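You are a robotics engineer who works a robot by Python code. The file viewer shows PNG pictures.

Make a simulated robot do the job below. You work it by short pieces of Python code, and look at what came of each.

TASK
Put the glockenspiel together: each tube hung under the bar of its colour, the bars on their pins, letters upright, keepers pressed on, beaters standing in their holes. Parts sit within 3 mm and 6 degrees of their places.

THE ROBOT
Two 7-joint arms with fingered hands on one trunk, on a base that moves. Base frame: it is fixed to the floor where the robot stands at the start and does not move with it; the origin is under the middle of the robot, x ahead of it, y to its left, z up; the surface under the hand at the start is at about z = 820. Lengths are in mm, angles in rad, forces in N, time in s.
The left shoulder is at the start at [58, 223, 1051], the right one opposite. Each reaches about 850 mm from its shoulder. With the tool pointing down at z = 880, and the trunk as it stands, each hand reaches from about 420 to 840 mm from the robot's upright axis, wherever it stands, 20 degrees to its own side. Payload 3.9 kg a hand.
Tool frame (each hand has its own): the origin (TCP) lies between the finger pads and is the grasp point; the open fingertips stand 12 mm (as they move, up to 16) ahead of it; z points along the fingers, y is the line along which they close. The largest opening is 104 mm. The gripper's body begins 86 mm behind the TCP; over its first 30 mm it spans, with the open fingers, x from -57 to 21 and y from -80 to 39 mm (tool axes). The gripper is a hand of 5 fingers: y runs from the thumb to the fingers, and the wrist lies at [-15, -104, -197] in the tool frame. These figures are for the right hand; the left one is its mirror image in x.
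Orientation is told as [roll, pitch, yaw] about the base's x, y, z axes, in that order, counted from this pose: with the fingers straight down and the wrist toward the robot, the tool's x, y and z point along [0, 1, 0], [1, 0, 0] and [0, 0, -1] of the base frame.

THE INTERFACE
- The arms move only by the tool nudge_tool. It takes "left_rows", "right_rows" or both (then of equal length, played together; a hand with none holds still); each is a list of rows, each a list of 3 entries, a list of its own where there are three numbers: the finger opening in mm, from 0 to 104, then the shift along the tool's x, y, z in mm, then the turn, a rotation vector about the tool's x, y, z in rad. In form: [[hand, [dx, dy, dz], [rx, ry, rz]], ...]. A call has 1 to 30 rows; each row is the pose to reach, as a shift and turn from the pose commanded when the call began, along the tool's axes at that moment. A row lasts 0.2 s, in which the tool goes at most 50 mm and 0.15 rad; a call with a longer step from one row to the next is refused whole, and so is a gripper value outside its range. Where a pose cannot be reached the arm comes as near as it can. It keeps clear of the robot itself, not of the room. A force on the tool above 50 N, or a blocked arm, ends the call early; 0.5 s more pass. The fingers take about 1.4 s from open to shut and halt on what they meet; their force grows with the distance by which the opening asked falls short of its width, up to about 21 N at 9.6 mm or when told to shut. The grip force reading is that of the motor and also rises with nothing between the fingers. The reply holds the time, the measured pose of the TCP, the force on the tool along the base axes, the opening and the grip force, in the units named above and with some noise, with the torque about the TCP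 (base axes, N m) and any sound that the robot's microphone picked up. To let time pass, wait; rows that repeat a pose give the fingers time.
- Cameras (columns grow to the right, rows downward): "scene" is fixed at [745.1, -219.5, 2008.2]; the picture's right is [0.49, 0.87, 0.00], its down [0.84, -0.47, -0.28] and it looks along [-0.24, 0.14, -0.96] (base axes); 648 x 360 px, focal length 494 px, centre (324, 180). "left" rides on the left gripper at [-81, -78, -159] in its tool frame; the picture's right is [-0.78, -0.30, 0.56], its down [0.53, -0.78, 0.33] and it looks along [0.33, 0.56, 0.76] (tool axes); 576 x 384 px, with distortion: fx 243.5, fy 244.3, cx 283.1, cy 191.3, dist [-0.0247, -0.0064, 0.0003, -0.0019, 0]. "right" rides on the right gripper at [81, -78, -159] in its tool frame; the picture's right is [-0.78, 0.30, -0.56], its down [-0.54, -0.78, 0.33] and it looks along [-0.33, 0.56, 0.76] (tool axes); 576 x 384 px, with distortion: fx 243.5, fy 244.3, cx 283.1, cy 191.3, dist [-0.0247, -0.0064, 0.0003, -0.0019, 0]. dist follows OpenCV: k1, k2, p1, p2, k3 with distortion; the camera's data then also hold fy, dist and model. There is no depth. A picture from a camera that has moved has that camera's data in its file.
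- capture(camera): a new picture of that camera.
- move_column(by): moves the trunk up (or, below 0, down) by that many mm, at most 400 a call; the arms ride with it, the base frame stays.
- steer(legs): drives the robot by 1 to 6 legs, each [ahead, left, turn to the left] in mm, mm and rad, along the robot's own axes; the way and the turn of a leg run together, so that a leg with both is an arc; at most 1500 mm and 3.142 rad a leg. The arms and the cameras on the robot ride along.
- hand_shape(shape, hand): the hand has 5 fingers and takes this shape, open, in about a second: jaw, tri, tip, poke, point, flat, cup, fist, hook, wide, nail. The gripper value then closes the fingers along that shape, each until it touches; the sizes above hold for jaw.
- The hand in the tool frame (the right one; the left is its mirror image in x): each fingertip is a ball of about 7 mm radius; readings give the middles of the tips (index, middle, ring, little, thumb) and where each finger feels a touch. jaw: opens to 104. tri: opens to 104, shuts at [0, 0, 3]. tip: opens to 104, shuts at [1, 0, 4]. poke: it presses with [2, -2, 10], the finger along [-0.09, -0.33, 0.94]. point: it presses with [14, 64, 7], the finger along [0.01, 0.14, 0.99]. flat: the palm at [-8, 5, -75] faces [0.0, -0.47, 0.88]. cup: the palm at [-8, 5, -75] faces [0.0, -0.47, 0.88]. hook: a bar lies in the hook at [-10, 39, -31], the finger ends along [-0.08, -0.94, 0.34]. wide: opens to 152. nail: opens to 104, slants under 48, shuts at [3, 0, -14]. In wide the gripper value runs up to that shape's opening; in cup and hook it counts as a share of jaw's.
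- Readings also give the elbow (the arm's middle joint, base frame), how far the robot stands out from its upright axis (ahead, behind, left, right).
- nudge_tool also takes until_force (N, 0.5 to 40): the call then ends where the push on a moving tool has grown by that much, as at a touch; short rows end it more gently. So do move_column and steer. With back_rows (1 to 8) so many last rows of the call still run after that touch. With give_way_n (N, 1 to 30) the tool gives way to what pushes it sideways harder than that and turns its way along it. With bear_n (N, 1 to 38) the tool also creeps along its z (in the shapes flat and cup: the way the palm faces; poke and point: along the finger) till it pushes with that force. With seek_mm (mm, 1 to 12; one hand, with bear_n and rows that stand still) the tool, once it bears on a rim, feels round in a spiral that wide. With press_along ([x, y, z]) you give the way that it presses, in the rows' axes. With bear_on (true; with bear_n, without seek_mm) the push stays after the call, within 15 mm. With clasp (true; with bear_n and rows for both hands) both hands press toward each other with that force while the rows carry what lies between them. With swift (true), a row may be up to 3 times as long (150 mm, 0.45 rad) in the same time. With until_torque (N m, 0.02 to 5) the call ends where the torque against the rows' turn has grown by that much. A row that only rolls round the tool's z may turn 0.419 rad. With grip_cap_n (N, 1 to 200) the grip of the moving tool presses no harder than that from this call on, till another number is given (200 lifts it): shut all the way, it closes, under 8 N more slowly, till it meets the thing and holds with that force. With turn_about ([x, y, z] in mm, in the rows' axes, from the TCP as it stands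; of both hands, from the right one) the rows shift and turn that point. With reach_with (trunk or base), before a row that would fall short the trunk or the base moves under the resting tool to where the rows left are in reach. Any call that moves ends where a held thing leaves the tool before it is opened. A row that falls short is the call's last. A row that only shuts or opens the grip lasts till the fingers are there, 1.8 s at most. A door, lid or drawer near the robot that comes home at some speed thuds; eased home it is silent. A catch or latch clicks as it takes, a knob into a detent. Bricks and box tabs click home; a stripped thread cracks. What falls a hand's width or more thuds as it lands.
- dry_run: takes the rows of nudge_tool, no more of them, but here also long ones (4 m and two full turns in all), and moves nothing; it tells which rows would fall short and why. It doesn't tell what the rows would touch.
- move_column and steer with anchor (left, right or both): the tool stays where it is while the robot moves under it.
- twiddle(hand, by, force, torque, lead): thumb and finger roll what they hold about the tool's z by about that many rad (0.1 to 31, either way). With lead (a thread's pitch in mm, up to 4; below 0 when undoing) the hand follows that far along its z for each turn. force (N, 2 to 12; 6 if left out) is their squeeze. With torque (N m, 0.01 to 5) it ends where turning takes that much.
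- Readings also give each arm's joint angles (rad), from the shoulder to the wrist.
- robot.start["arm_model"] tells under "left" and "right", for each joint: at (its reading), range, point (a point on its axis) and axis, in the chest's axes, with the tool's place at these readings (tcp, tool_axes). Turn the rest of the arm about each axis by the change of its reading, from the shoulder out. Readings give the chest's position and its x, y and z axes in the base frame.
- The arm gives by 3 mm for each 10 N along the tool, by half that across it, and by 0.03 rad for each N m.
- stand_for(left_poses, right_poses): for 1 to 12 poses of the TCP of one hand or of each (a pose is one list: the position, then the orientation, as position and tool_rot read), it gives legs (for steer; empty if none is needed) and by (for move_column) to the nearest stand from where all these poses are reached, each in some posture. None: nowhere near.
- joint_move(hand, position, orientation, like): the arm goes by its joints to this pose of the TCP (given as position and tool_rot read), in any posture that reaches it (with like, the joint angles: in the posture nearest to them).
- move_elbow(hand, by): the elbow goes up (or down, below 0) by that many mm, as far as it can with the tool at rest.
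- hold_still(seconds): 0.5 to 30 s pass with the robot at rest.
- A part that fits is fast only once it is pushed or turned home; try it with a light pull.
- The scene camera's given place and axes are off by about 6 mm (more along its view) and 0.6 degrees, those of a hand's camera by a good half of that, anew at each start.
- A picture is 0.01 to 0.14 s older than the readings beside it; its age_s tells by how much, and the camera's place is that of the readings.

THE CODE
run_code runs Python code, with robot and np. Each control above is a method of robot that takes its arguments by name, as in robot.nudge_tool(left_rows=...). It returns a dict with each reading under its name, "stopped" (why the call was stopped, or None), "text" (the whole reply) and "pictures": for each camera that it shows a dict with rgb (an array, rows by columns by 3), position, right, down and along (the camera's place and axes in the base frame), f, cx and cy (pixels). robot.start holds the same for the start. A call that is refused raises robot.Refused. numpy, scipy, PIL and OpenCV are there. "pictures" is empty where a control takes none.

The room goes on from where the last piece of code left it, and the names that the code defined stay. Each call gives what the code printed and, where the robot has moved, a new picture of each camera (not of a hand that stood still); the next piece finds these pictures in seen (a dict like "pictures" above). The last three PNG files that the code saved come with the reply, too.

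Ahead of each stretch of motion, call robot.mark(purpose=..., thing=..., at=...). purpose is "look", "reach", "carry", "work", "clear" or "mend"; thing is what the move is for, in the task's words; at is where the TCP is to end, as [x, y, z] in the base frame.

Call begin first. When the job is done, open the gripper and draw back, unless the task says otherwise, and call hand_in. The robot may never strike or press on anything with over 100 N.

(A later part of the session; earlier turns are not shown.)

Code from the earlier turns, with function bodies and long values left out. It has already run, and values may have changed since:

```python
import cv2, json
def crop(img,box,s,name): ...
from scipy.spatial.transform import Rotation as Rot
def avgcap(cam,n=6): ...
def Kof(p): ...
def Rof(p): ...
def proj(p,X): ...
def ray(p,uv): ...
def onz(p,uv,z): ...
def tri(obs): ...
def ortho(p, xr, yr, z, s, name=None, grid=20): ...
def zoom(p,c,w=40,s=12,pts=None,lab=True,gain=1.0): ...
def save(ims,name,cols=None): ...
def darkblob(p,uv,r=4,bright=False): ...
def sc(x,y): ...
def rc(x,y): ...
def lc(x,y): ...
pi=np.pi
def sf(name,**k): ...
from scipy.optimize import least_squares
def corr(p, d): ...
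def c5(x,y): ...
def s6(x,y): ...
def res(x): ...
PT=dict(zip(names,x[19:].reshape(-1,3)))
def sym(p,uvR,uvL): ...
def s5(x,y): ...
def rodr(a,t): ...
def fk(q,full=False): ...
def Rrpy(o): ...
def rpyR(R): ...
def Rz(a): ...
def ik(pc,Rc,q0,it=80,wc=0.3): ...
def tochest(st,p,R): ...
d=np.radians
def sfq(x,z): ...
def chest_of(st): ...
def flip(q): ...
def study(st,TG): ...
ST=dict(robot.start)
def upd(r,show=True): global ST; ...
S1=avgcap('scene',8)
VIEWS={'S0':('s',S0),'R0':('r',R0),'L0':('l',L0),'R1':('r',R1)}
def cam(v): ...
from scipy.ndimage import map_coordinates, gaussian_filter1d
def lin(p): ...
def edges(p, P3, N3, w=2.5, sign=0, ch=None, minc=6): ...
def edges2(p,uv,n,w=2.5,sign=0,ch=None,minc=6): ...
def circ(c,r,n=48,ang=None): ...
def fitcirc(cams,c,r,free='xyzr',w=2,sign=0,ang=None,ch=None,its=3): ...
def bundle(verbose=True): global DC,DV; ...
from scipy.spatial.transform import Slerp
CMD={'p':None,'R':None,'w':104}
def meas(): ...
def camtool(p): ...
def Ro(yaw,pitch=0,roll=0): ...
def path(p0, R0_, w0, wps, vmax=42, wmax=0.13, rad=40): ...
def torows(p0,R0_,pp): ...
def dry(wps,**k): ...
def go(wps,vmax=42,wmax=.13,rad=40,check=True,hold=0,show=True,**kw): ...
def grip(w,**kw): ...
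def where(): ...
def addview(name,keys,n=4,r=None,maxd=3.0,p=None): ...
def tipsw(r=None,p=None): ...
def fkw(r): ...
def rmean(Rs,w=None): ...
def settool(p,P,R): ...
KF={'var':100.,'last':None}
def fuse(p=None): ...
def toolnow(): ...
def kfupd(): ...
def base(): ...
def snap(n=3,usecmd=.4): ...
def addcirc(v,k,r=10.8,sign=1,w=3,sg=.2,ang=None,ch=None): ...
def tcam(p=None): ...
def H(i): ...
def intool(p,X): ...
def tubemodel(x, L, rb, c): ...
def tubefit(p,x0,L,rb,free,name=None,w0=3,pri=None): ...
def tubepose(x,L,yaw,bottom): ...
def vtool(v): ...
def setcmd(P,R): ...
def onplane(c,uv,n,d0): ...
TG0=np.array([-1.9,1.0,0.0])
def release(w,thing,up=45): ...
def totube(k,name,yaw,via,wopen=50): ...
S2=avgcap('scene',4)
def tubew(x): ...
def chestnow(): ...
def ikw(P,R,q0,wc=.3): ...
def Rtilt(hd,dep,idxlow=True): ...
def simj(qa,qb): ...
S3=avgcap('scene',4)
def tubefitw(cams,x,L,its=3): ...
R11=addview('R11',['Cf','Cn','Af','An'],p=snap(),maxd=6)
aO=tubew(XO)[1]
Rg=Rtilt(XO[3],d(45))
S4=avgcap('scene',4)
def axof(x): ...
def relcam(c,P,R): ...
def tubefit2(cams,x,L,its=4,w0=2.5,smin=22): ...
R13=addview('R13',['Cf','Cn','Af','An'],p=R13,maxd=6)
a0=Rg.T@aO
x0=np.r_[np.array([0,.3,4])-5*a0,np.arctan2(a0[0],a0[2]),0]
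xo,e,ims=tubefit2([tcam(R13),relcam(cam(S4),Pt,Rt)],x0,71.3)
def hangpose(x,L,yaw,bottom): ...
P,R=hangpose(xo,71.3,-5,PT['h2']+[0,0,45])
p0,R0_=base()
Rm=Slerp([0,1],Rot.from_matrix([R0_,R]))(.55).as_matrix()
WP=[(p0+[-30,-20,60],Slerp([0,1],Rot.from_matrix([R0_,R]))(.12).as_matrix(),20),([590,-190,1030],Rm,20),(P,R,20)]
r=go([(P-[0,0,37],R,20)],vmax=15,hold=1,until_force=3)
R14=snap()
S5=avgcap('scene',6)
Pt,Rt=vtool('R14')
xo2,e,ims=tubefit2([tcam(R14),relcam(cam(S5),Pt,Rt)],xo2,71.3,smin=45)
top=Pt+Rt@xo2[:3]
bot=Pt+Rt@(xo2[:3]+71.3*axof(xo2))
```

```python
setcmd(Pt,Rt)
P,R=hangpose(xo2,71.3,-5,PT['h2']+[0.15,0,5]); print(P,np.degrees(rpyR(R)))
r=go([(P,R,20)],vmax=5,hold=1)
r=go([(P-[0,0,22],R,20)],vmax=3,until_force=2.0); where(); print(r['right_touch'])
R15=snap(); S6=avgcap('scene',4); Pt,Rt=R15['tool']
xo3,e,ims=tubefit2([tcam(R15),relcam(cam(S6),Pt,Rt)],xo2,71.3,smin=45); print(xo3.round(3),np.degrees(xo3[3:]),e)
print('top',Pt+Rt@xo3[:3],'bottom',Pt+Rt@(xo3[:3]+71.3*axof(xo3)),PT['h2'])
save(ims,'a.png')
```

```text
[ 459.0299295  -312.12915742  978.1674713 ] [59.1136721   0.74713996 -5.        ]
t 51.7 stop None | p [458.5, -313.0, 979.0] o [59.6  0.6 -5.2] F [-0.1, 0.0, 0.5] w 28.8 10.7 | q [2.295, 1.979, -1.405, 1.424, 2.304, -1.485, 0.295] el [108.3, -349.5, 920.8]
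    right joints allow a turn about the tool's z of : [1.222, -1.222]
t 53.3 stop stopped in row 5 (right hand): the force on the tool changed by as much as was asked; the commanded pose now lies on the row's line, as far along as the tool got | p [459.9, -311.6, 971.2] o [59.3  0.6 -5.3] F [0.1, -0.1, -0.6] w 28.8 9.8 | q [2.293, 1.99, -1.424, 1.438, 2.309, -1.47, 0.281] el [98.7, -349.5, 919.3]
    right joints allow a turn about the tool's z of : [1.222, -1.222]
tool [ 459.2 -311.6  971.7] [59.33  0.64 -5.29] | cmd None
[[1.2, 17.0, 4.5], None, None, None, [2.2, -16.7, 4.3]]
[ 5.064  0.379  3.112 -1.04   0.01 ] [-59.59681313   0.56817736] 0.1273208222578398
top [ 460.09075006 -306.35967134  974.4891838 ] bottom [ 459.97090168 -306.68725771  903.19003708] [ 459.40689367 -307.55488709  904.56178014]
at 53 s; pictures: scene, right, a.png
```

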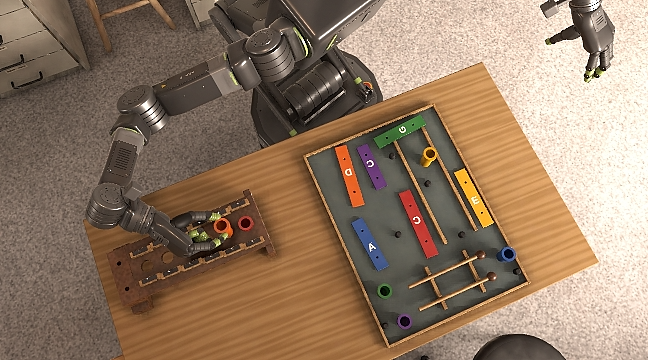

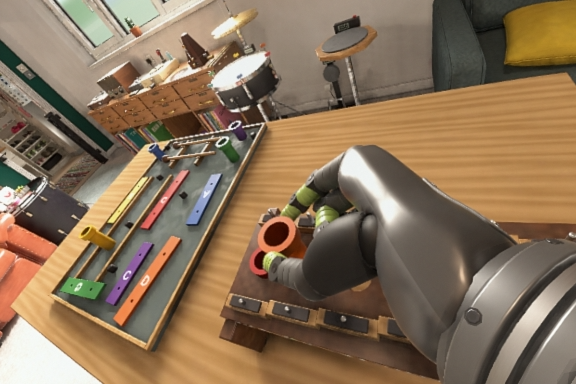

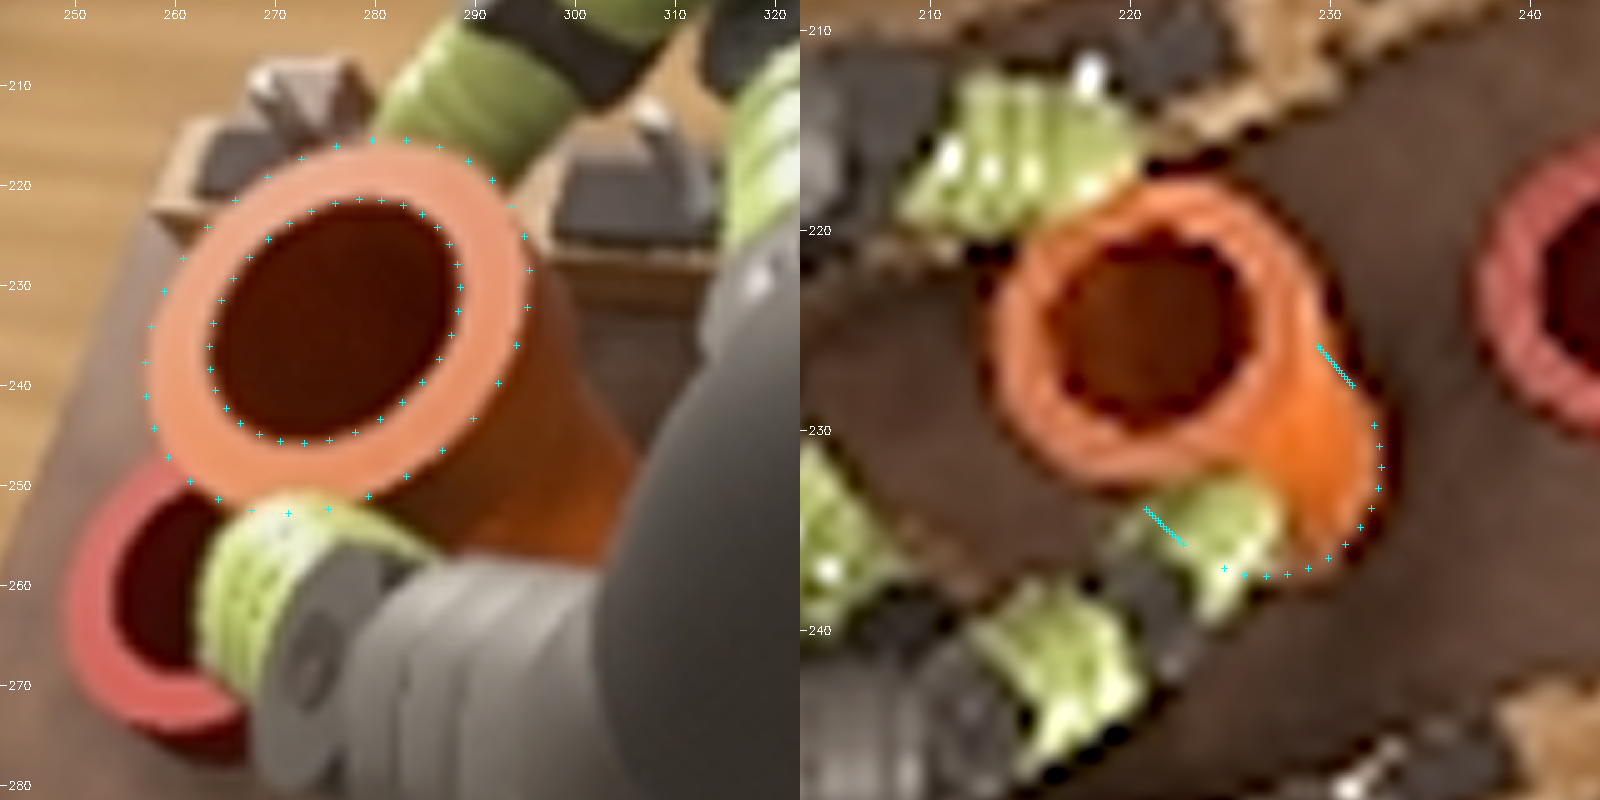

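```python
p0,R0_=base()
P=p0+[-0.7,-1.0,0]
r=go([(P,R0_,20),(P-[0,0,18],R0_,20)],vmax=2.5,rad=0,until_force=4.0); where(); print(r['right_touch'])
R15=snap(); S6=avgcap('scene',4); Pt,Rt=R15['tool']
xo3,e,ims=tubefit2([tcam(R15)],xo3,71.3,smin=45); print(xo3.round(3),np.degrees(xo3[3:]),e)
print('top',Pt+Rt@xo3[:3],'bottom',Pt+Rt@(xo3[:3]+71.3*axof(xo3)),PT['h2'])
save([zoom(R15,(300,270),80,5),zoom(S6,(210,232),40,10)],'a.png')
```

```text
t 54.8 stop stopped in row 5 (right hand): the force on the tool changed by as much as was asked; the commanded pose now lies on the row's line, as far along as the tool got | p [458.2, -312.8, 968.3] o [59.3  0.6 -5.3] F [0.4, -0.5, 1.0] w 28.8 10.1 | q [2.292, 1.995, -1.431, 1.435, 2.314, -1.468, 0.271] el [99.6, -349.2, 921.6]
    right joints allow a turn about the tool's z of : [1.222, -1.222]
tool [ 456.8 -312.5  969. ] [59.32  0.58 -5.28] | cmd None
[[0.5, 16.5, 4.8], None, None, None, [1.5, -16.3, 3.8]]
[ 5.768  0.335  2.67  -1.042  0.037] [-59.7072243    2.12688628] 0.11423738531919453
top [ 457.66612902 -307.30966008  972.5829072 ] bottom [ 459.54298753 -307.96948684  901.31066835] [ 459.40689367 -307.55488709  904.56178014]
at 55 s; pictures: scene, a.png
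```

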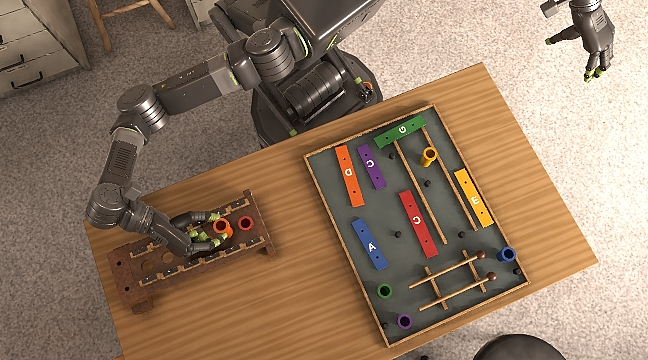

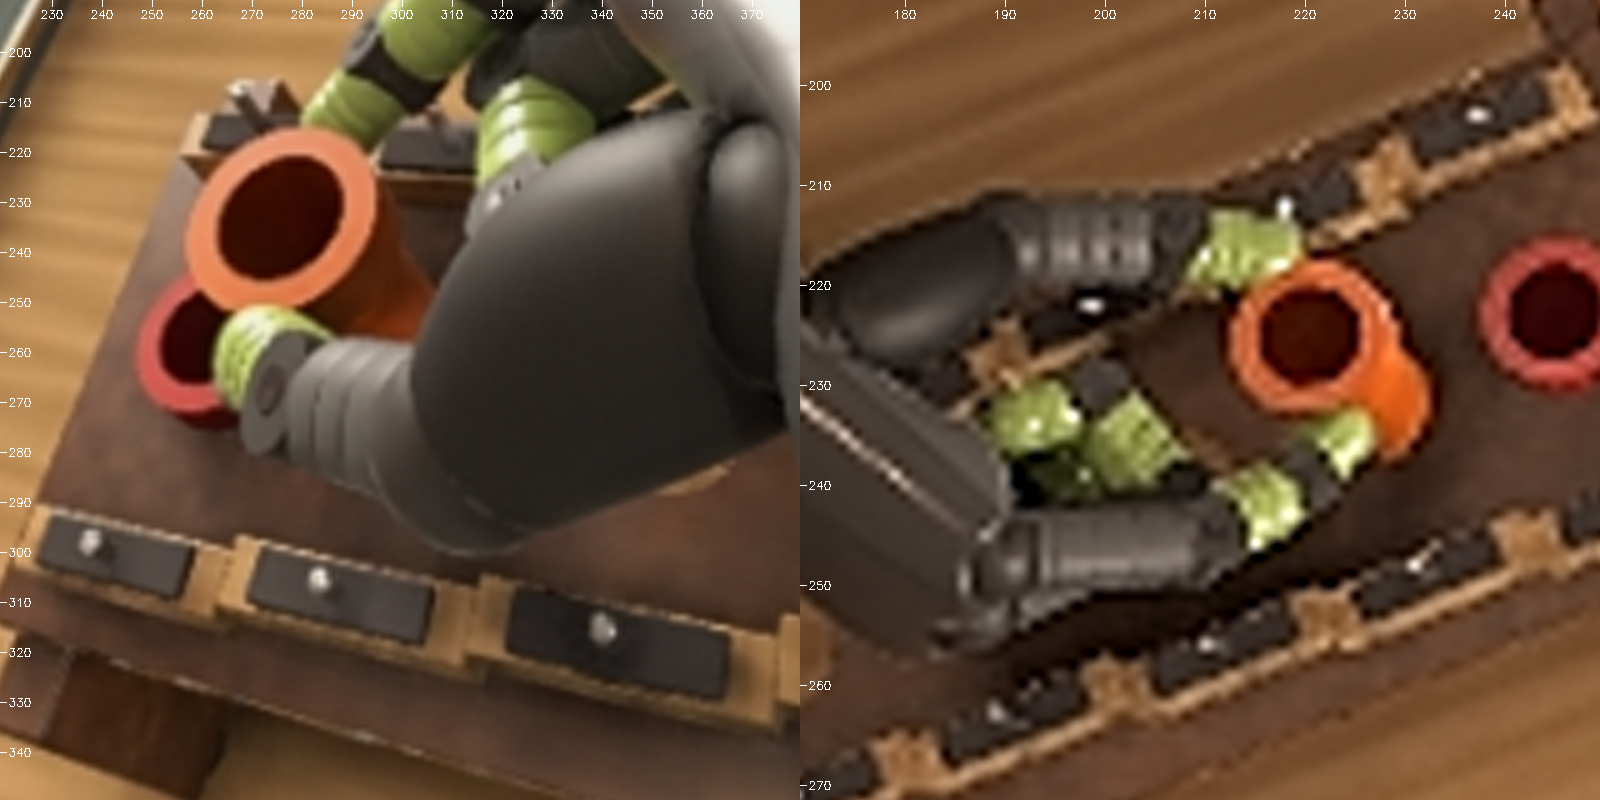

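```python
S6=avgcap('scene',8); cs=cam(S6)
print('scene top',fitcirc([cs],Pt+Rt@xo3[:3],10.95,free='xy',sign=1)[0])
b=PT['h2'].copy()
print('foot',fitcirc([cs],b,12.8,free='xy',w=1.5,ang=np.radians(np.linspace(15,120,16))),PT['h2'])
for v in ('S1',): 
    for i in (1,2,3): print(i,fitcirc([cam(v)],PT['h%d'%i],13.3,free='xy',w=1.2)[0],PT['h%d'%i])
print('S2 h2',fitcirc([cam(S2)],PT['h2'],13.3,free='xy',w=1.2)[0])
pts=proj(cs,circ(PT['h2'],13.3,24)[0])
save([zoom(S2,(226,230),14,24,gain=1.6,pts=pts),zoom(S6,(226,230),14,24,gain=1.6,pts=pts),zoom(R11,(262,258),14,24,gain=1.6)],'a.png')
```

```text
scene top [ 457.5925905 -307.064425   972.5829072   10.95     ]
foot (array([ 459.66072154, -306.84295067,  904.56178014,   12.8       ]), np.float64(0.08224719421726083), 16) [ 459.40689367 -307.55488709  904.56178014]
1 [ 463.83766905 -260.84669719  904.56956084   13.3       ] [ 463.95970998 -261.12340673  904.56956084]
2 [ 459.74582728 -307.69023139  904.56178014   13.3       ] [ 459.40689367 -307.55488709  904.56178014]
3 [ 454.82238827 -354.14576712  904.92822051   13.3       ] [ 455.33506386 -353.7334003   904.92822051]
S2 h2 [ 460.67827162 -308.04286273  904.56178014   13.3       ]
at 55 s; pictures: none, as the robot has not moved
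```

View /workdir/runs/start0/a.png

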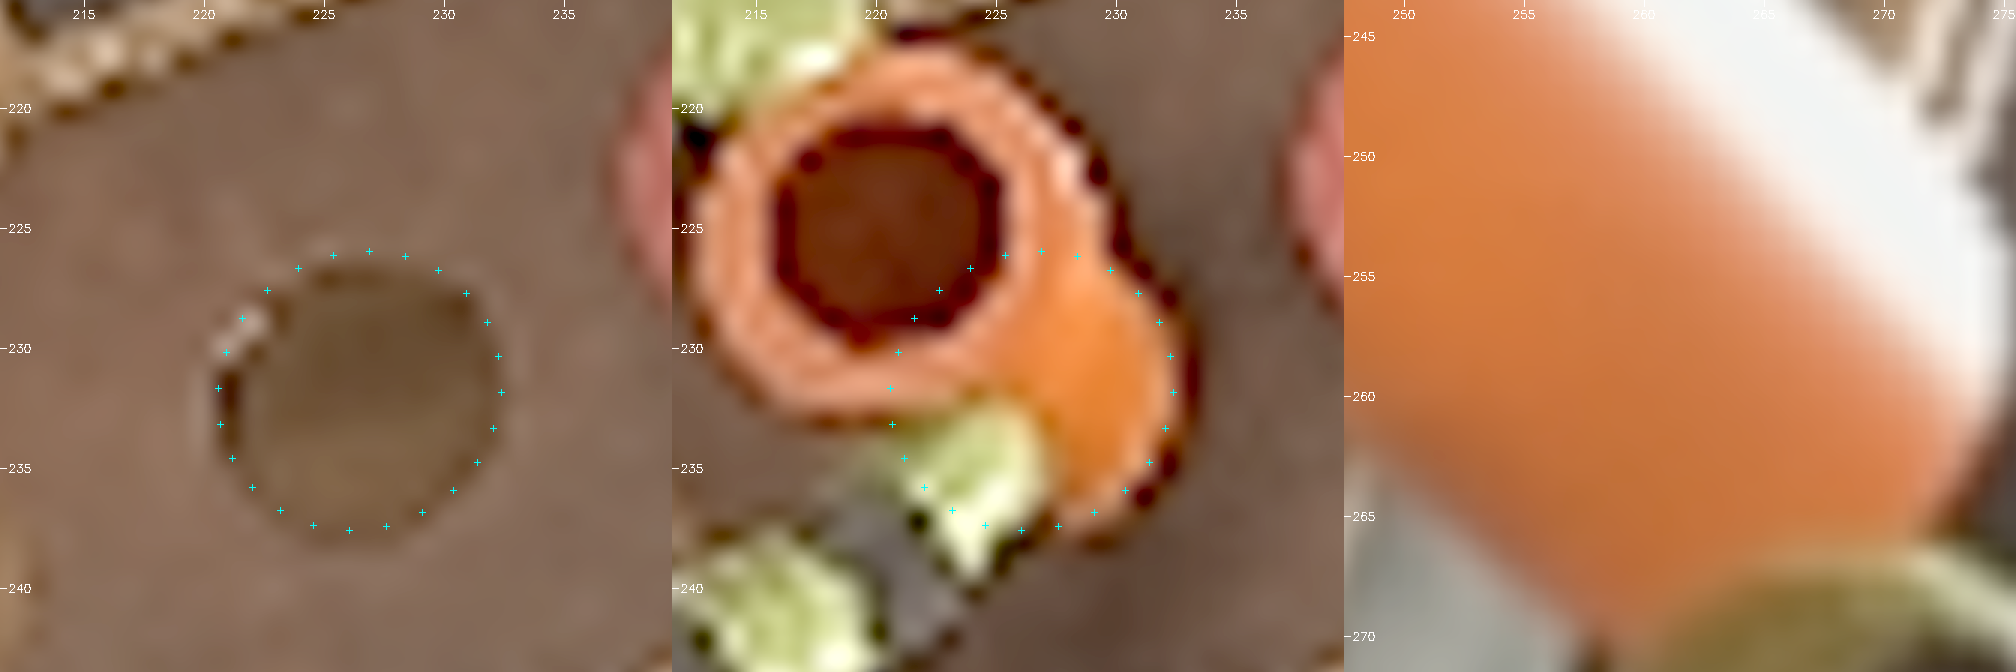

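```python
def shift(a,b,box):
    x0,y0,x1,y1=box; A=cv2.GaussianBlur(a['rgb'].astype(np.float32),(0,0),.8); B=cv2.GaussianBlur(b['rgb'].astype(np.float32),(0,0),.8)
    ys,xs=np.mgrid[y0:y1,x0:x1]
    def f(x):
        Bs=np.stack([map_coordinates(B[...,c],[ys+x[1],xs+x[0]],order=3) for c in range(3)],-1); return (Bs*x[2]+x[3]-A[y0:y1,x0:x1]).ravel()
    s=least_squares(f,[0,0,1,0],loss='soft_l1',f_scale=3,diff_step=None,x_scale=[.1,.1,.01,1]); c=np.array([(x0+x1)/2,(y0+y1)/2])
    return (onz(cam(a),c+s.x[:2],915)-onz(cam(a),c,915))[0,:2].round(2)
BX={'farL':(235,238,268,252),'farM':(185,256,215,268),'farR':(135,274,170,288),'bf':(120,282,134,295),'tray':(380,315,420,345)}
for n,b in (('S2',S2),('S3',S3),('S4',S4),('S6',S6)): print(n,{k:shift(S1,b,bx).tolist() for k,bx in BX.items()})
```

```text
S2 {'farL': [1.06, -0.23], 'farM': [0.86, -0.46], 'farR': [0.0, 0.0], 'bf': [0.01, -0.0], 'tray': [-0.01, 0.01]}
S3 {'farL': [1.15, -0.27], 'farM': [0.62, -0.27], 'farR': [0.07, -0.01], 'bf': [0.05, -0.0], 'tray': [0.02, -0.01]}
S4 {'farL': [0.9, -0.31], 'farM': [0.57, -0.12], 'farR': [0.05, 0.01], 'bf': [0.03, 0.01], 'tray': [0.01, 0.0]}
S6 {'farL': [0.99, -0.23], 'farM': [0.95, -0.41], 'farR': [0.07, -0.03], 'bf': [0.02, -0.01], 'tray': [0.0, -0.0]}
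at 55 s; pictures: none, as the robot has not moved
```

```python
FT=np.array([0.,0.,-0.0037]); FC=np.array([450,-540,0.])
def fw(X): 
    X=np.array(X,float); return (X-FC)@Rz(FT[2]).T+FC+np.r_[FT[:2],0]
print(fw(PT['h2']))
p0,R0_=base()
P=p0+[2.6,-0.8,1.5]
r=go([(P,R0_,20)],hold=1)
r=go([(P-[0,0,18],R0_,20)],vmax=3,rad=0,until_force=3.0); where(); print(r['right_touch'])
R15=snap(); S6=avgcap('scene',4); Pt,Rt=R15['tool']
xo3,e,ims=tubefit2([tcam(R15)],xo3,71.3,smin=45); print(xo3.round(3),np.degrees(xo3[3:]),e)
print('top',Pt+Rt@xo3[:3],'bottom',Pt+Rt@(xo3[:3]+71.3*axof(xo3)))
print('foot',fitcirc([cam(S6)],fw(PT['h2']),12.8,free='xy',w=1.5,ang=np.radians(np.linspace(15,120,16))))
```

```text
[ 460.26687423 -307.5912836   904.56178014]
t 55.2 stop None | p [461.3, -314.5, 968.6] o [59.3  0.7 -5.3] F [-0.8, 0.7, -0.4] w 28.7 10.2 | q [2.29, 1.988, -1.431, 1.422, 2.313, -1.471, 0.267] el [101.2, -350.8, 924.7]
    right joints allow a turn about the tool's z of : [1.222, -1.222]
t 57.3 stop None | p [460.7, -311.6, 952.2] o [59.3  0.6 -5.3] F [0.1, 0.8, -1.0] w 28.7 10.3 | q [2.292, 2.014, -1.482, 1.447, 2.327, -1.436, 0.232] el [96.0, -349.0, 916.1]
    right joints allow a turn about the tool's z of : [1.396, -1.222]
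tool [ 459.7 -312.1  952.4] [59.3   0.59 -5.27] | cmd (array([ 459.4, -313.3,  952.5]), array([59.32,  0.58, -5.28]))
[[1.0, 17.2, 5.2], None, None, None, [2.3, -16.0, 3.8]]
[ 5.579  0.284  2.596 -1.043  0.02 ] [-59.77497296   1.14150798] 0.08878941104346882
top [ 460.43450076 -307.40143146  955.9074184 ] bottom [ 461.06631284 -308.04782951  884.61314806]
foot (array([ 460.40397257, -306.8399741 ,  904.56178014,   12.8       ]), np.float64(0.11471545778927322), 15)
at 57 s; pictures: scene, right
```

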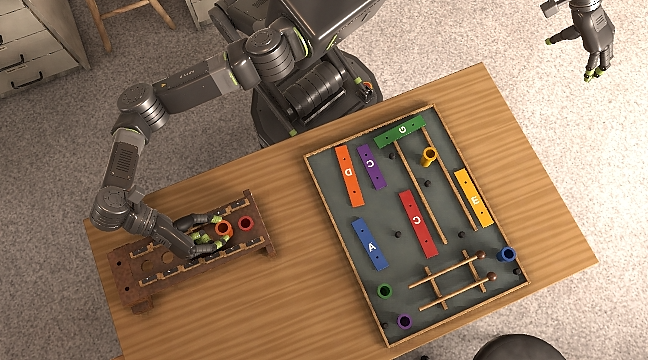

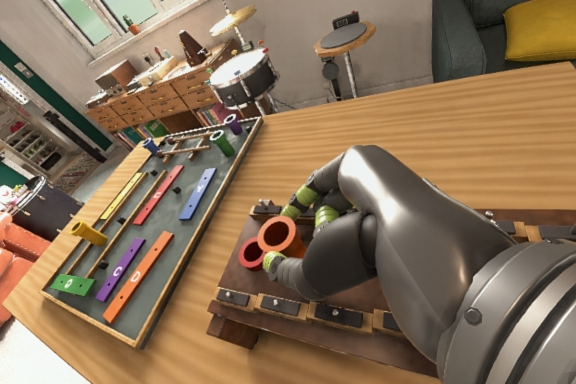

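```python
for a,b in (('Cf','Cn'),('Df','Dn'),('Ef','En'),('Gl','Gr'),('Af','An'),('cf','cn')): print(a,np.linalg.norm(PT[a]-PT[b]).round(2),PT[a].round(1),PT[b].round(1))
SP=[93.5,88.3,83.4,76.4,72.2,66.1]
Hs=np.array([PT['h%d'%i] for i in (1,2,4,5,6)]); co=np.polyfit([0,1,3,4,5],Hs,1); print(co)
uy=co[0]/np.linalg.norm(co[0]); ux=np.array([-uy[1],uy[0],0]); print(ux,np.degrees(np.arctan2(ux[1],ux[0])))
def pin(i,far,z): p=co[1]+co[0]*(i-1)+ux*SP[i-1]/2*(1 if far else -1); p[2]=z; return p
ims=[]
for v,f,i,far in (('R5',0,1,1),('R6',0,1,1),('R0',0,1,1),('R4',0,4,1),('R8',0,1,0),('R5',0,1,0),('R14',1,2,0),('R14',1,2,1)):
    pts=np.array([pin(i,far,z) for z in (920,925,930,935,940)]); pts=fw(pts) if f else pts; uv=proj(cam(v),pts)
    ims.append(zoom(VIEWS[v][1],uv[2],16,14,pts=uv,gain=1.4))
save(ims,'b.png',4)
```

```text
Cf 93.59 [692.8  93.7 835.4] [600.2 106.7 835.4]
Df 88.42 [504.1   4.5 835.3] [418.2  25.3 835.3]
Ef 83.54 [699.6 249.5 835.3] [616.5 257.6 835.3]
Gl 76.3 [425.1 221.5 845.9] [423.6 145.2 844.5]
Af 72.09 [668.9 -28.6 835.3] [596.8 -27.2 835.4]
cf 66.28 [500.8  71.9 835.4] [434.8  78.7 835.3]
[[-4.40097812e+00 -4.67463369e+01  1.99677742e-04]
 [ 4.63910654e+02 -2.60952564e+02  9.04563688e+02]]
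[ 0.99559751 -0.09373147  0.        ] -5.378312617999405
at 57 s; pictures: b.png
```

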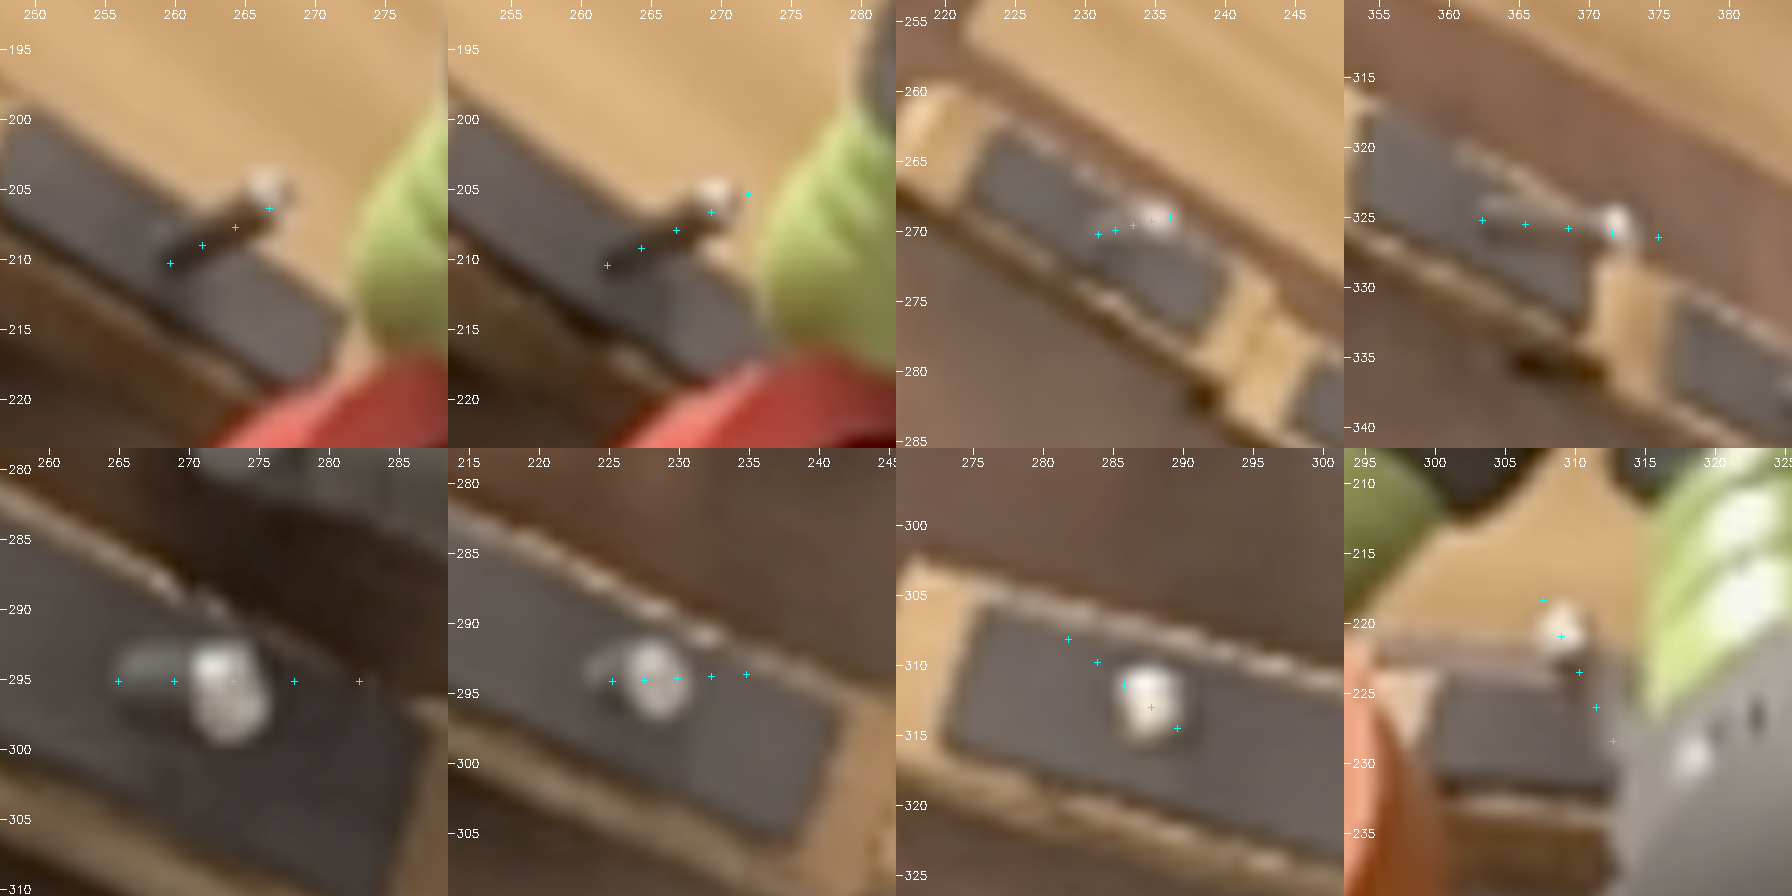

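```python
p0,R0_=base()
r=go([(p0-[0,0,12],R0_,20)],vmax=3,until_force=1.5); where()
p0,R0_=release(40,'orange tube')
r=go([(p0+[0,0,40],R0_,40)],vmax=25)
S7=avgcap('scene',4)
print({k:shift(S1,S7,bx).tolist() for k,bx in BX.items()})
print(fitcirc([cam(S7)],fw(PT['h2'])+[0,0,10],10.95,free='xy',sign=1),fw(PT['h2']))
save([zoom(S7,(225,232),40,10),zoom(snap(),(285,260),80,5)],'a.png')
```

```text
t 58.7 stop None | p [462.0, -312.0, 940.9] o [59.4  0.7 -5.3] F [-1.0, 0.9, -0.6] w 28.7 10.1 | q [2.293, 2.025, -1.515, 1.454, 2.335, -1.417, 0.204] el [93.1, -346.6, 914.5]
    right joints allow a turn about the tool's z of : [1.396, -1.222]
tool [ 460.9 -311.8  941.3] [59.35  0.64 -5.28] | cmd (array([ 459.5, -312.9,  940.5]), array([59.31,  0.58, -5.27]))
t 60.2 stop None | p [462.0, -312.1, 940.8] o [59.2  0.6 -5.3] F [1.0, 0.8, -0.1] w 39.0 0.0 | q [2.292, 2.025, -1.515, 1.454, 2.335, -1.417, 0.206] el [93.1, -346.6, 914.5]
    right joints allow a turn about the tool's z of : [1.396, -1.222]
t 61.4 stop None | p [461.2, -313.8, 980.2] o [59.2  0.6 -5.3] F [-0.5, 0.7, -0.4] w 38.9 0.1 | q [2.264, 1.97, -1.386, 1.417, 2.314, -1.478, 0.291] el [106.6, -348.3, 926.4]
    right joints allow a turn about the tool's z of : [1.222, -1.222]
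{'farL': [0.92, -0.16], 'farM': [0.94, -0.5], 'farR': [0.12, -0.04], 'bf': [0.01, -0.0], 'tray': [0.0, -0.0]}
(array([ 459.73835524, -307.65230828,  914.56178014,   10.95      ]), np.float64(0.3878633216465871), 45) [ 460.26687423 -307.5912836   904.56178014]
at 61 s; pictures: scene, right, a.png
```

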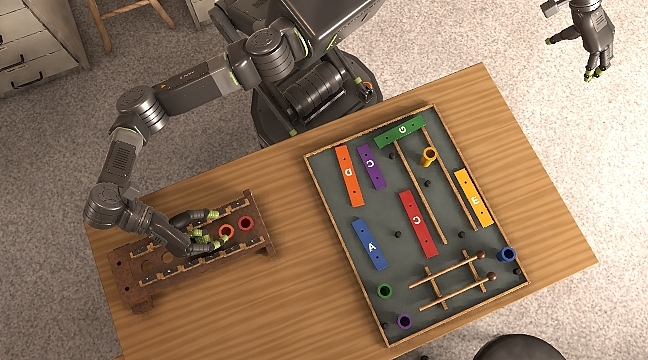

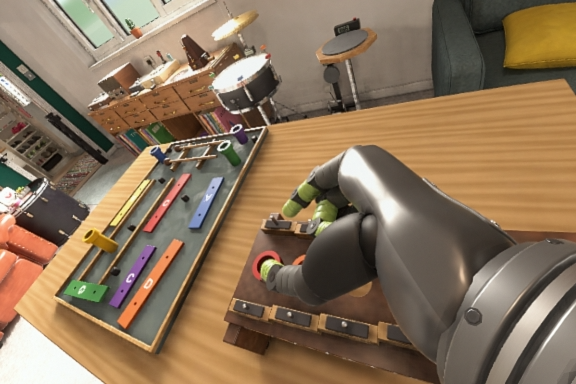

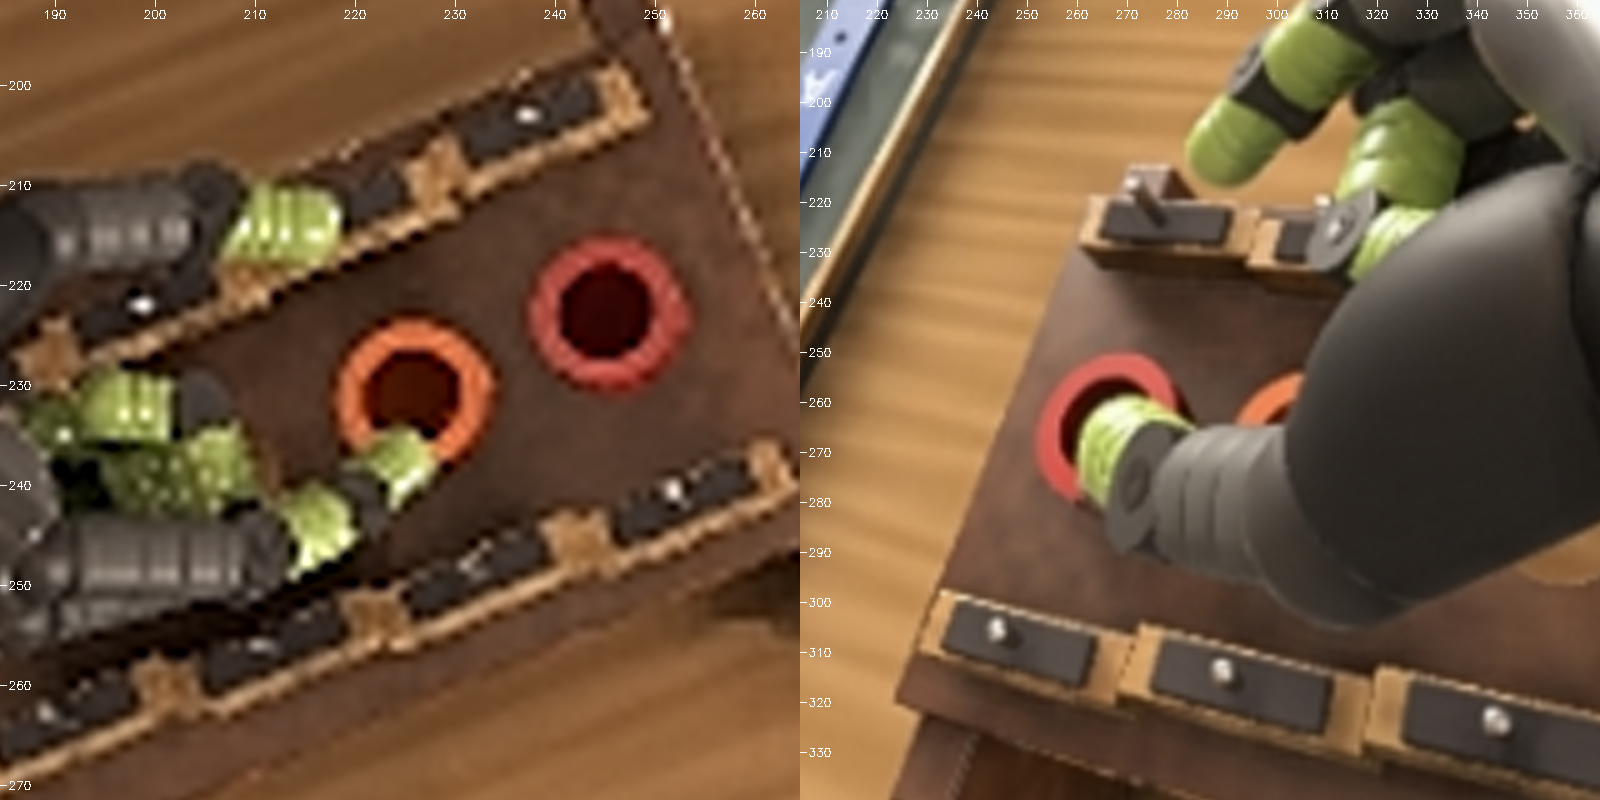

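```python
def simpath(q,pp,wc=0):
    c,Rc=chestnow(); q=np.array(q,float); out=[]
    for P,R,w in pp:
        q,e,er=ik(Rc.T@(P-c),Rc.T@R,q,it=14,wc=wc); out.append((q,c+fk(q,True)[2]@Rc.T,e))
    return out
pp=path([463.6,-261,917],Ro(-5),0,[([463.6,-261,967],Ro(-5),0),([600,-100,985],Ro(0),0),([694,37,942],Ro(5),0),([694,37,902],Ro(5),0)])
for wc in (0,.02,.1):
    o=simpath([2.044,1.916,-1.216,2.103,-1.676,1.51,-2.698],pp,wc); print(o[-1][0].round(2),o[-1][1][3].round())
print('real [1.911 0.852 -1.264 1.588 -2.002 1.485 -2.334] 412 -211 995')
pp=path(*R13['tool'],0,WP)
for wc in (0,.02,.1):
    o=simpath([2.122,1.093,-1.602,1.803,1.44,-0.81,-0.667],pp,wc); print(o[-1][0].round(2),o[-1][1][3].round())
print('real [2.295 1.89 -1.246 1.382 2.215 -1.593 0.386] 130 -352 936')
def armclear(wps,wc=0,**k):
    p0,R0_=base(); o=simpath(ST['right_joint angles'],path(p0,R0_,0,wps,**k),wc)
    obs=np.array([fw(pin(i,f,z)) for i in range(1,7) for f,z in ((0,930),(1,950))]+[[x,y,905] for x,y in ((385,-224),(400,-300),(392,-400),(385,-500),(380,-565),(545,-240))]+EXTRA)
    best=(1e9,)
    for q,pts,e in o:
        for a,b in ((pts[1],pts[3]),(pts[3],pts[5])):
            t=np.clip((obs-a)@(b-a)/((b-a)@(b-a)),0,1); dd=np.linalg.norm(obs-(a+t[:,None]*(b-a)),axis=1)
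            if dd.min()<best[0]: best=(dd.min().round(),pts[3].round())
    return 'arm clearance',best,'min elbow z',min(p[3][2] for _,p,_ in o).round(),'end q',o[-1][0].round(2),o[-1][1][3].round(),'maxerr',round(max(e for _,_,e in o),1)
EXTRA=[]
p0,R0_=base()
WP=[([540,-150,1000],Ro(0,0,25),50),([540,130,965],Ro(15),56),(PT['tY']+[0,0,35],Ro(15),56)]
print(armclear(WP),dry(WP))
```

```text
[ 1.91  0.84 -1.22  1.58 -2.02  1.52 -2.35] [ 415. -206.  984.]
[ 1.93  0.85 -1.26  1.58 -2.    1.5  -2.34] [ 414. -207.  989.]
[ 2.03  0.86 -1.39  1.58 -1.94  1.44 -2.31] [ 409. -211. 1008.]
real [1.911 0.852 -1.264 1.588 -2.002 1.485 -2.334] 412 -211 995
[ 2.37  1.89 -1.3   1.38  2.19 -1.6   0.39] [ 133. -354.  931.]
[ 2.23  1.9  -1.23  1.38  2.25 -1.56  0.36] [ 124. -355.  941.]
[ 2.06  1.92 -1.15  1.38  2.33 -1.51  0.31] [ 112. -355.  956.]
real [2.295 1.89 -1.246 1.382 2.215 -1.593 0.386] 130 -352 936
('arm clearance', (np.float64(116.0), array([ 356., -268., 1027.])), 'min elbow z', np.float64(931.0), 'end q', array([ 2.16,  0.6 , -1.38,  1.99,  1.32, -1.65,  1.31]), array([ 437., -136., 1054.]), 'maxerr', np.float64(0.0)) every row is in reach
at 61 s; pictures: scene
```

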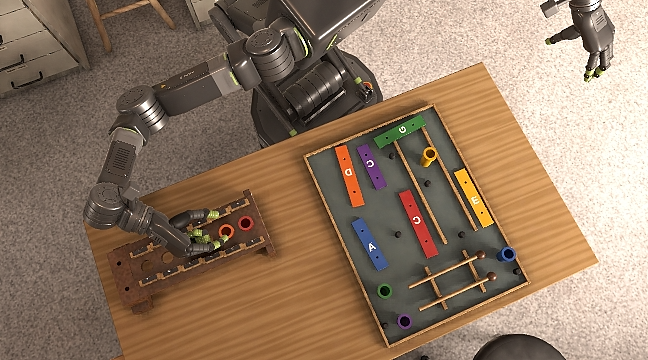

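```python
def hover_tube(k,name,R,via,w=54):
    P=PT[k]-R@TG0
    robot.mark(purpose='reach',thing=name,at=P.round().tolist())
    wps=via+[(P+[0,0,32],R,w)]; print(armclear(wps+[(P,R,w)],.01))
    r=go(wps,hold=1); where(); p=snap(); x,e,n=fitcirc([cam(p)],PT[k],10.95,free='xy',sign=1,w=4)
    print('tube',x.round(2),PT[k].round(2),e); return p,x[:3]
TG0=np.array([0,0,0.])
R16,X=hover_tube('tY','yellow tube',Ro(15),WP[:1]+[([535,120,975],Ro(12),54)])
addview('R16',['Cf','Cn','Ef','En','cf'],p=R16); addcirc('R16','tY',w=3); bundle(False); print(PT['tY'],vtool('R16')[0],CMD['p'])
```

```text
('arm clearance', (np.float64(117.0), array([ 358., -266., 1029.])), 'min elbow z', np.float64(932.0), 'end q', array([ 2.1 ,  0.61, -1.42,  2.05,  1.24, -1.62,  1.36]), array([ 441., -140., 1036.]), 'maxerr', np.float64(0.0))
t 65.4 stop None | p [518.9, 199.8, 925.0] o [-0.3  0.2 15.2] F [-0.7, 0.0, 0.6] w 53.1 0.0 | q [2.201, 0.606, -1.4, 2.018, 1.34, -1.644, 1.335] el [435.5, -137.5, 1058.5]
    right joints allow a turn about the tool's z of : [2.443, -3.665]
tool [517.9 199.9 925.3] [-0.32  0.17 15.21] | cmd (array([522.1, 199.6, 926.9]), array([ 0.,  0., 15.]))
tube [520.89 200.01 894.95  10.95] [522.09 199.55 894.95] 0.0876570575603846
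[('Cf', [0.3, -0.5]), ('Cn', [0.1, 8.2]), ('Ef', [-0.6, 0.2]), ('En', [-0.6, 0.2]), ('cf', [-0.7, 0.3])]
R16 tY [-1.2  0.5  0. ] r 10.94 0.09 48
[521.94452395 199.65002547 894.66266101] [518.36059388 199.68869735 925.51643695] [521.34414495 199.61867843 926.64918407]
at 65 s; pictures: scene, right
```

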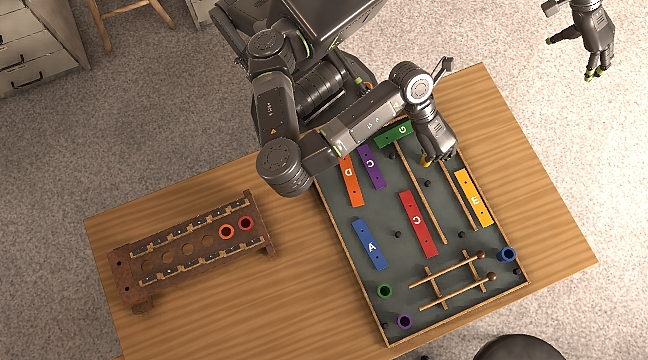

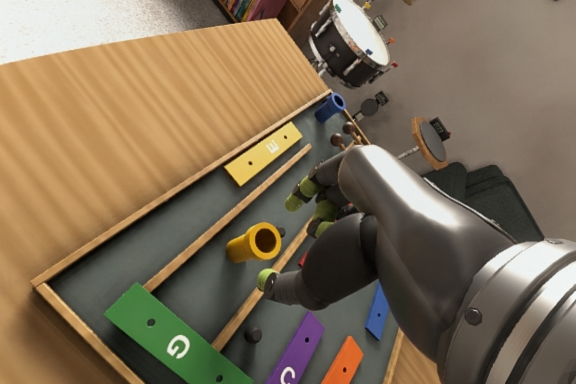

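```python
CMD['p']=np.array([522.6,199.7,927.1])
r=upd(robot.hold_still(seconds=.5)); KF['last']=ST['clock']; where()
```

```text
t 65.9 stop None | p [518.9, 199.7, 925.0] o [-0.3  0.2 15.2] F [-0.1, 0.2, 0.1] w 53.1 0.0 | q [2.201, 0.606, -1.4, 2.018, 1.34, -1.644, 1.333] el [435.5, -137.5, 1058.5]
tool [517.9 199.8 925.3] [-0.34  0.17 15.23] | cmd (array([522.6, 199.7, 927.1]), array([-0.06,  0.03, 15.04]))
at 66 s; pictures: scene
```

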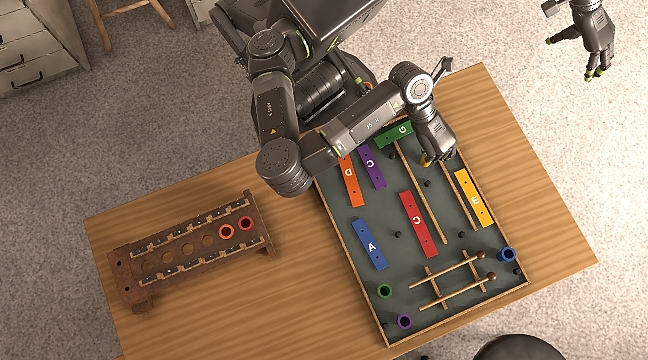

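```python
def down_tube(k,R,blend=.5):
    c,Rc=CMD['p'],CMD['R']; Pm,Rm=toolnow(); setcmd(c+blend*(Pm-c),rmean([Rc,Rm]))
    P=PT[k]-R@TG0
    r=go([(P,R,46)],vmax=14,hold=1); where()
    p=snap(); x,e,n=fitcirc([tcam(p)],intool(p,PT[k]),10.95,free='xy',sign=1,w=4); print('tube in tool',x.round(2),e)
    return p,x[:3]
TG0=np.array([0,0,.5])
R17,x=down_tube('tY',Ro(15))
LY=PT['tY'][2]-830.3
xx,e,im=tubefit(R17,np.r_[x,0,0],LY,12.83,[0,1,5]); print(xx.round(2),e,LY)
save([im],'a.png')
```

```text
t 67.2 stop None | p [520.7, 199.9, 894.1] o [ 0.1 -0.1 15.2] F [0.1, 0.2, 0.3] w 45.0 0.0 | q [2.14, 0.623, -1.429, 2.07, 1.267, -1.611, 1.372] el [440.0, -140.4, 1041.2]
    right joints allow a turn about the tool's z of : [2.269, -3.84]
tool [519.7 199.4 894.3] [-1.000e-02 -1.400e-01  1.523e+01] | cmd (array([521.9, 199.7, 895.2]), array([ 0.,  0., 15.]))
tube in tool [-0.13  2.51 -0.06 10.95] 0.15557944757239062
[-5.000e-02  2.590e+00 -6.000e-02  0.000e+00  0.000e+00  6.398e+01
  1.283e+01] 0.1211579017532039 64.36266100629894
at 67 s; pictures: scene, right, a.png
```

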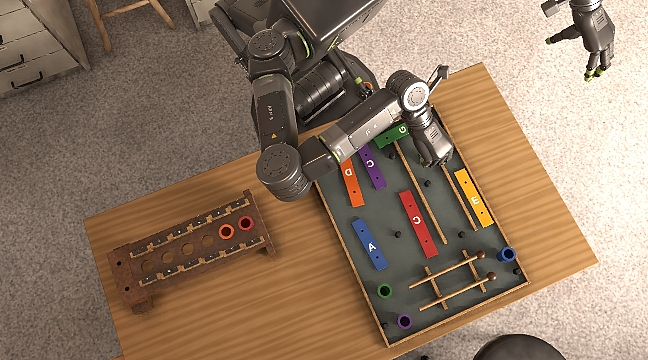

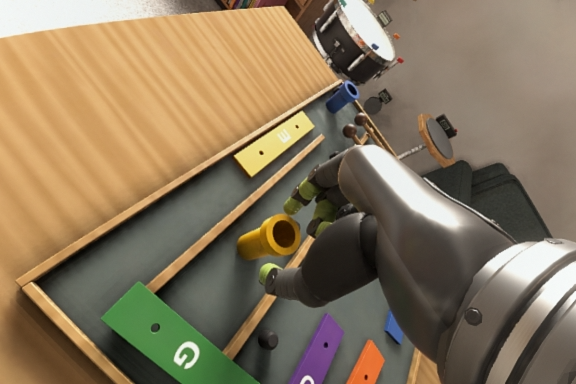

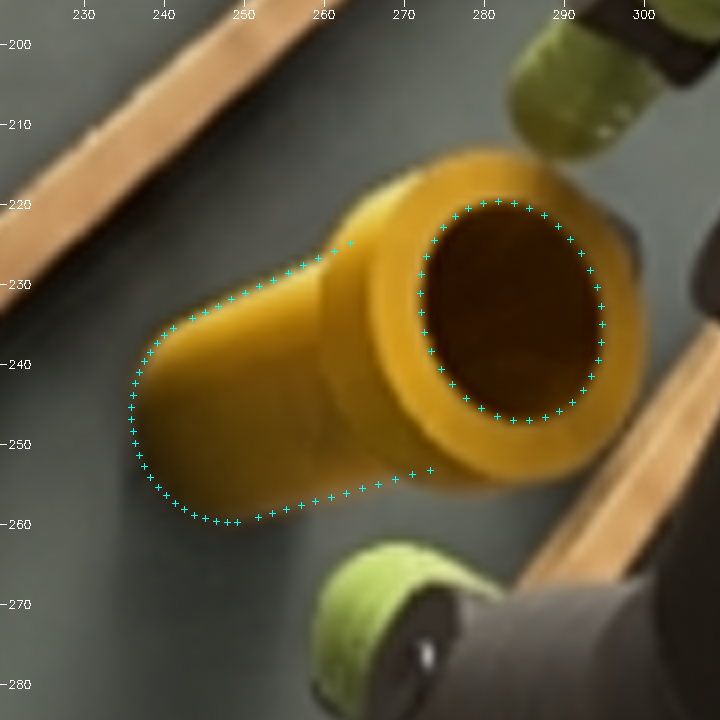

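```python
def close_tube(x,p,w=20,cap=10):
    P,R=p['tool']; setcmd(P,R); dx=R@np.r_[x[0]-TG0[0],x[1]-TG0[1],0]
    if np.linalg.norm(dx)>.8: go([(P+dx,R,41)],show=False)
    r=grip(w,grip_cap_n=cap); print(r['right_touch'])
close_tube(x,R17)
def HW(i): p=co[1]+co[0]*(i-1); return fw(p)
def carry_wps(i,L,yaw,x=None):
    p0,R0_=base(); y0=np.degrees(rpyR(R0_)[2])
    P,R=tubepose(np.array([0,0,0.5,1e-3,0]) if x is None else x,L,yaw,HW(i)+[0,0,42])
    zt=max(P[2],p0[2]+60)
    return [(p0+[0,0,45],R0_,20),(np.r_[p0[:2],zt]+[5,-40,0],R0_,20),(np.array([570,-200,P[2]+3]),Ro(y0+(yaw-y0)*.55),20),(P,R,20)]
for yaw in (-50,-40,35):
    WP=carry_wps(3,LY,yaw); print(yaw,dry(WP+[(WP[-1][0]-[0,0,90],WP[-1][1],20)])[:150],armclear(WP+[(WP[-1][0]-[0,0,90],WP[-1][1],20)],.01))
```

```text
t 69.2 stop None | p [523.4, 199.7, 894.6] o [ 0.1 -0.1 15.2] F [0.1, 0.2, 0.3] w 27.3 9.3 | q [2.14, 0.621, -1.429, 2.058, 1.265, -1.607, 1.361] el [439.4, -143.7, 1040.3]
    right joints allow a turn about the tool's z of : [2.443, -3.665]
   tips [[0.0, 20.2, 4.5], [-8.6, -3.5, -52.5], [-25.2, -7.1, -60.8], [-36.2, -6.6, -67.2], [0.7, -21.5, 3.1]]
[[-0.4, 15.3, 3.6], None, None, None, [0.8, -15.6, 3.1]]
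-50 right hand would fall short: row 15, 16, 17, 18, 19 (row 15: joint 1, 6 at its end (1 is at the shoulder); short by 5.0 mm and 0.017 rad; another post ('arm clearance', (np.float64(141.0), array([ 362., -252., 1059.])), 'min elbow z', np.float64(940.0), 'end q', array([ 2.28,  1.86, -1.33,  1.97,  1.09, -1.88,  0.94]), array([ 142., -354.,  940.]), 'maxerr', np.float64(22.7))
-40 every row is in reach ('arm clearance', (np.float64(139.0), array([ 360., -254., 1057.])), 'min elbow z', np.float64(933.0), 'end q', array([ 2.31,  1.89, -1.34,  1.96,  1.15, -1.8 ,  0.76]), array([ 133., -353.,  933.]), 'maxerr', np.float64(7.0))
35 every row is in reach ('arm clearance', (np.float64(129.0), array([ 353., -266., 1041.])), 'min elbow z', np.float64(945.0), 'end q', array([ 2.23,  1.85, -1.28,  1.49,  1.86, -1.71, -0.65]), array([ 142., -354.,  945.]), 'maxerr', np.float64(0.0))
at 69 s; pictures: scene, right
```

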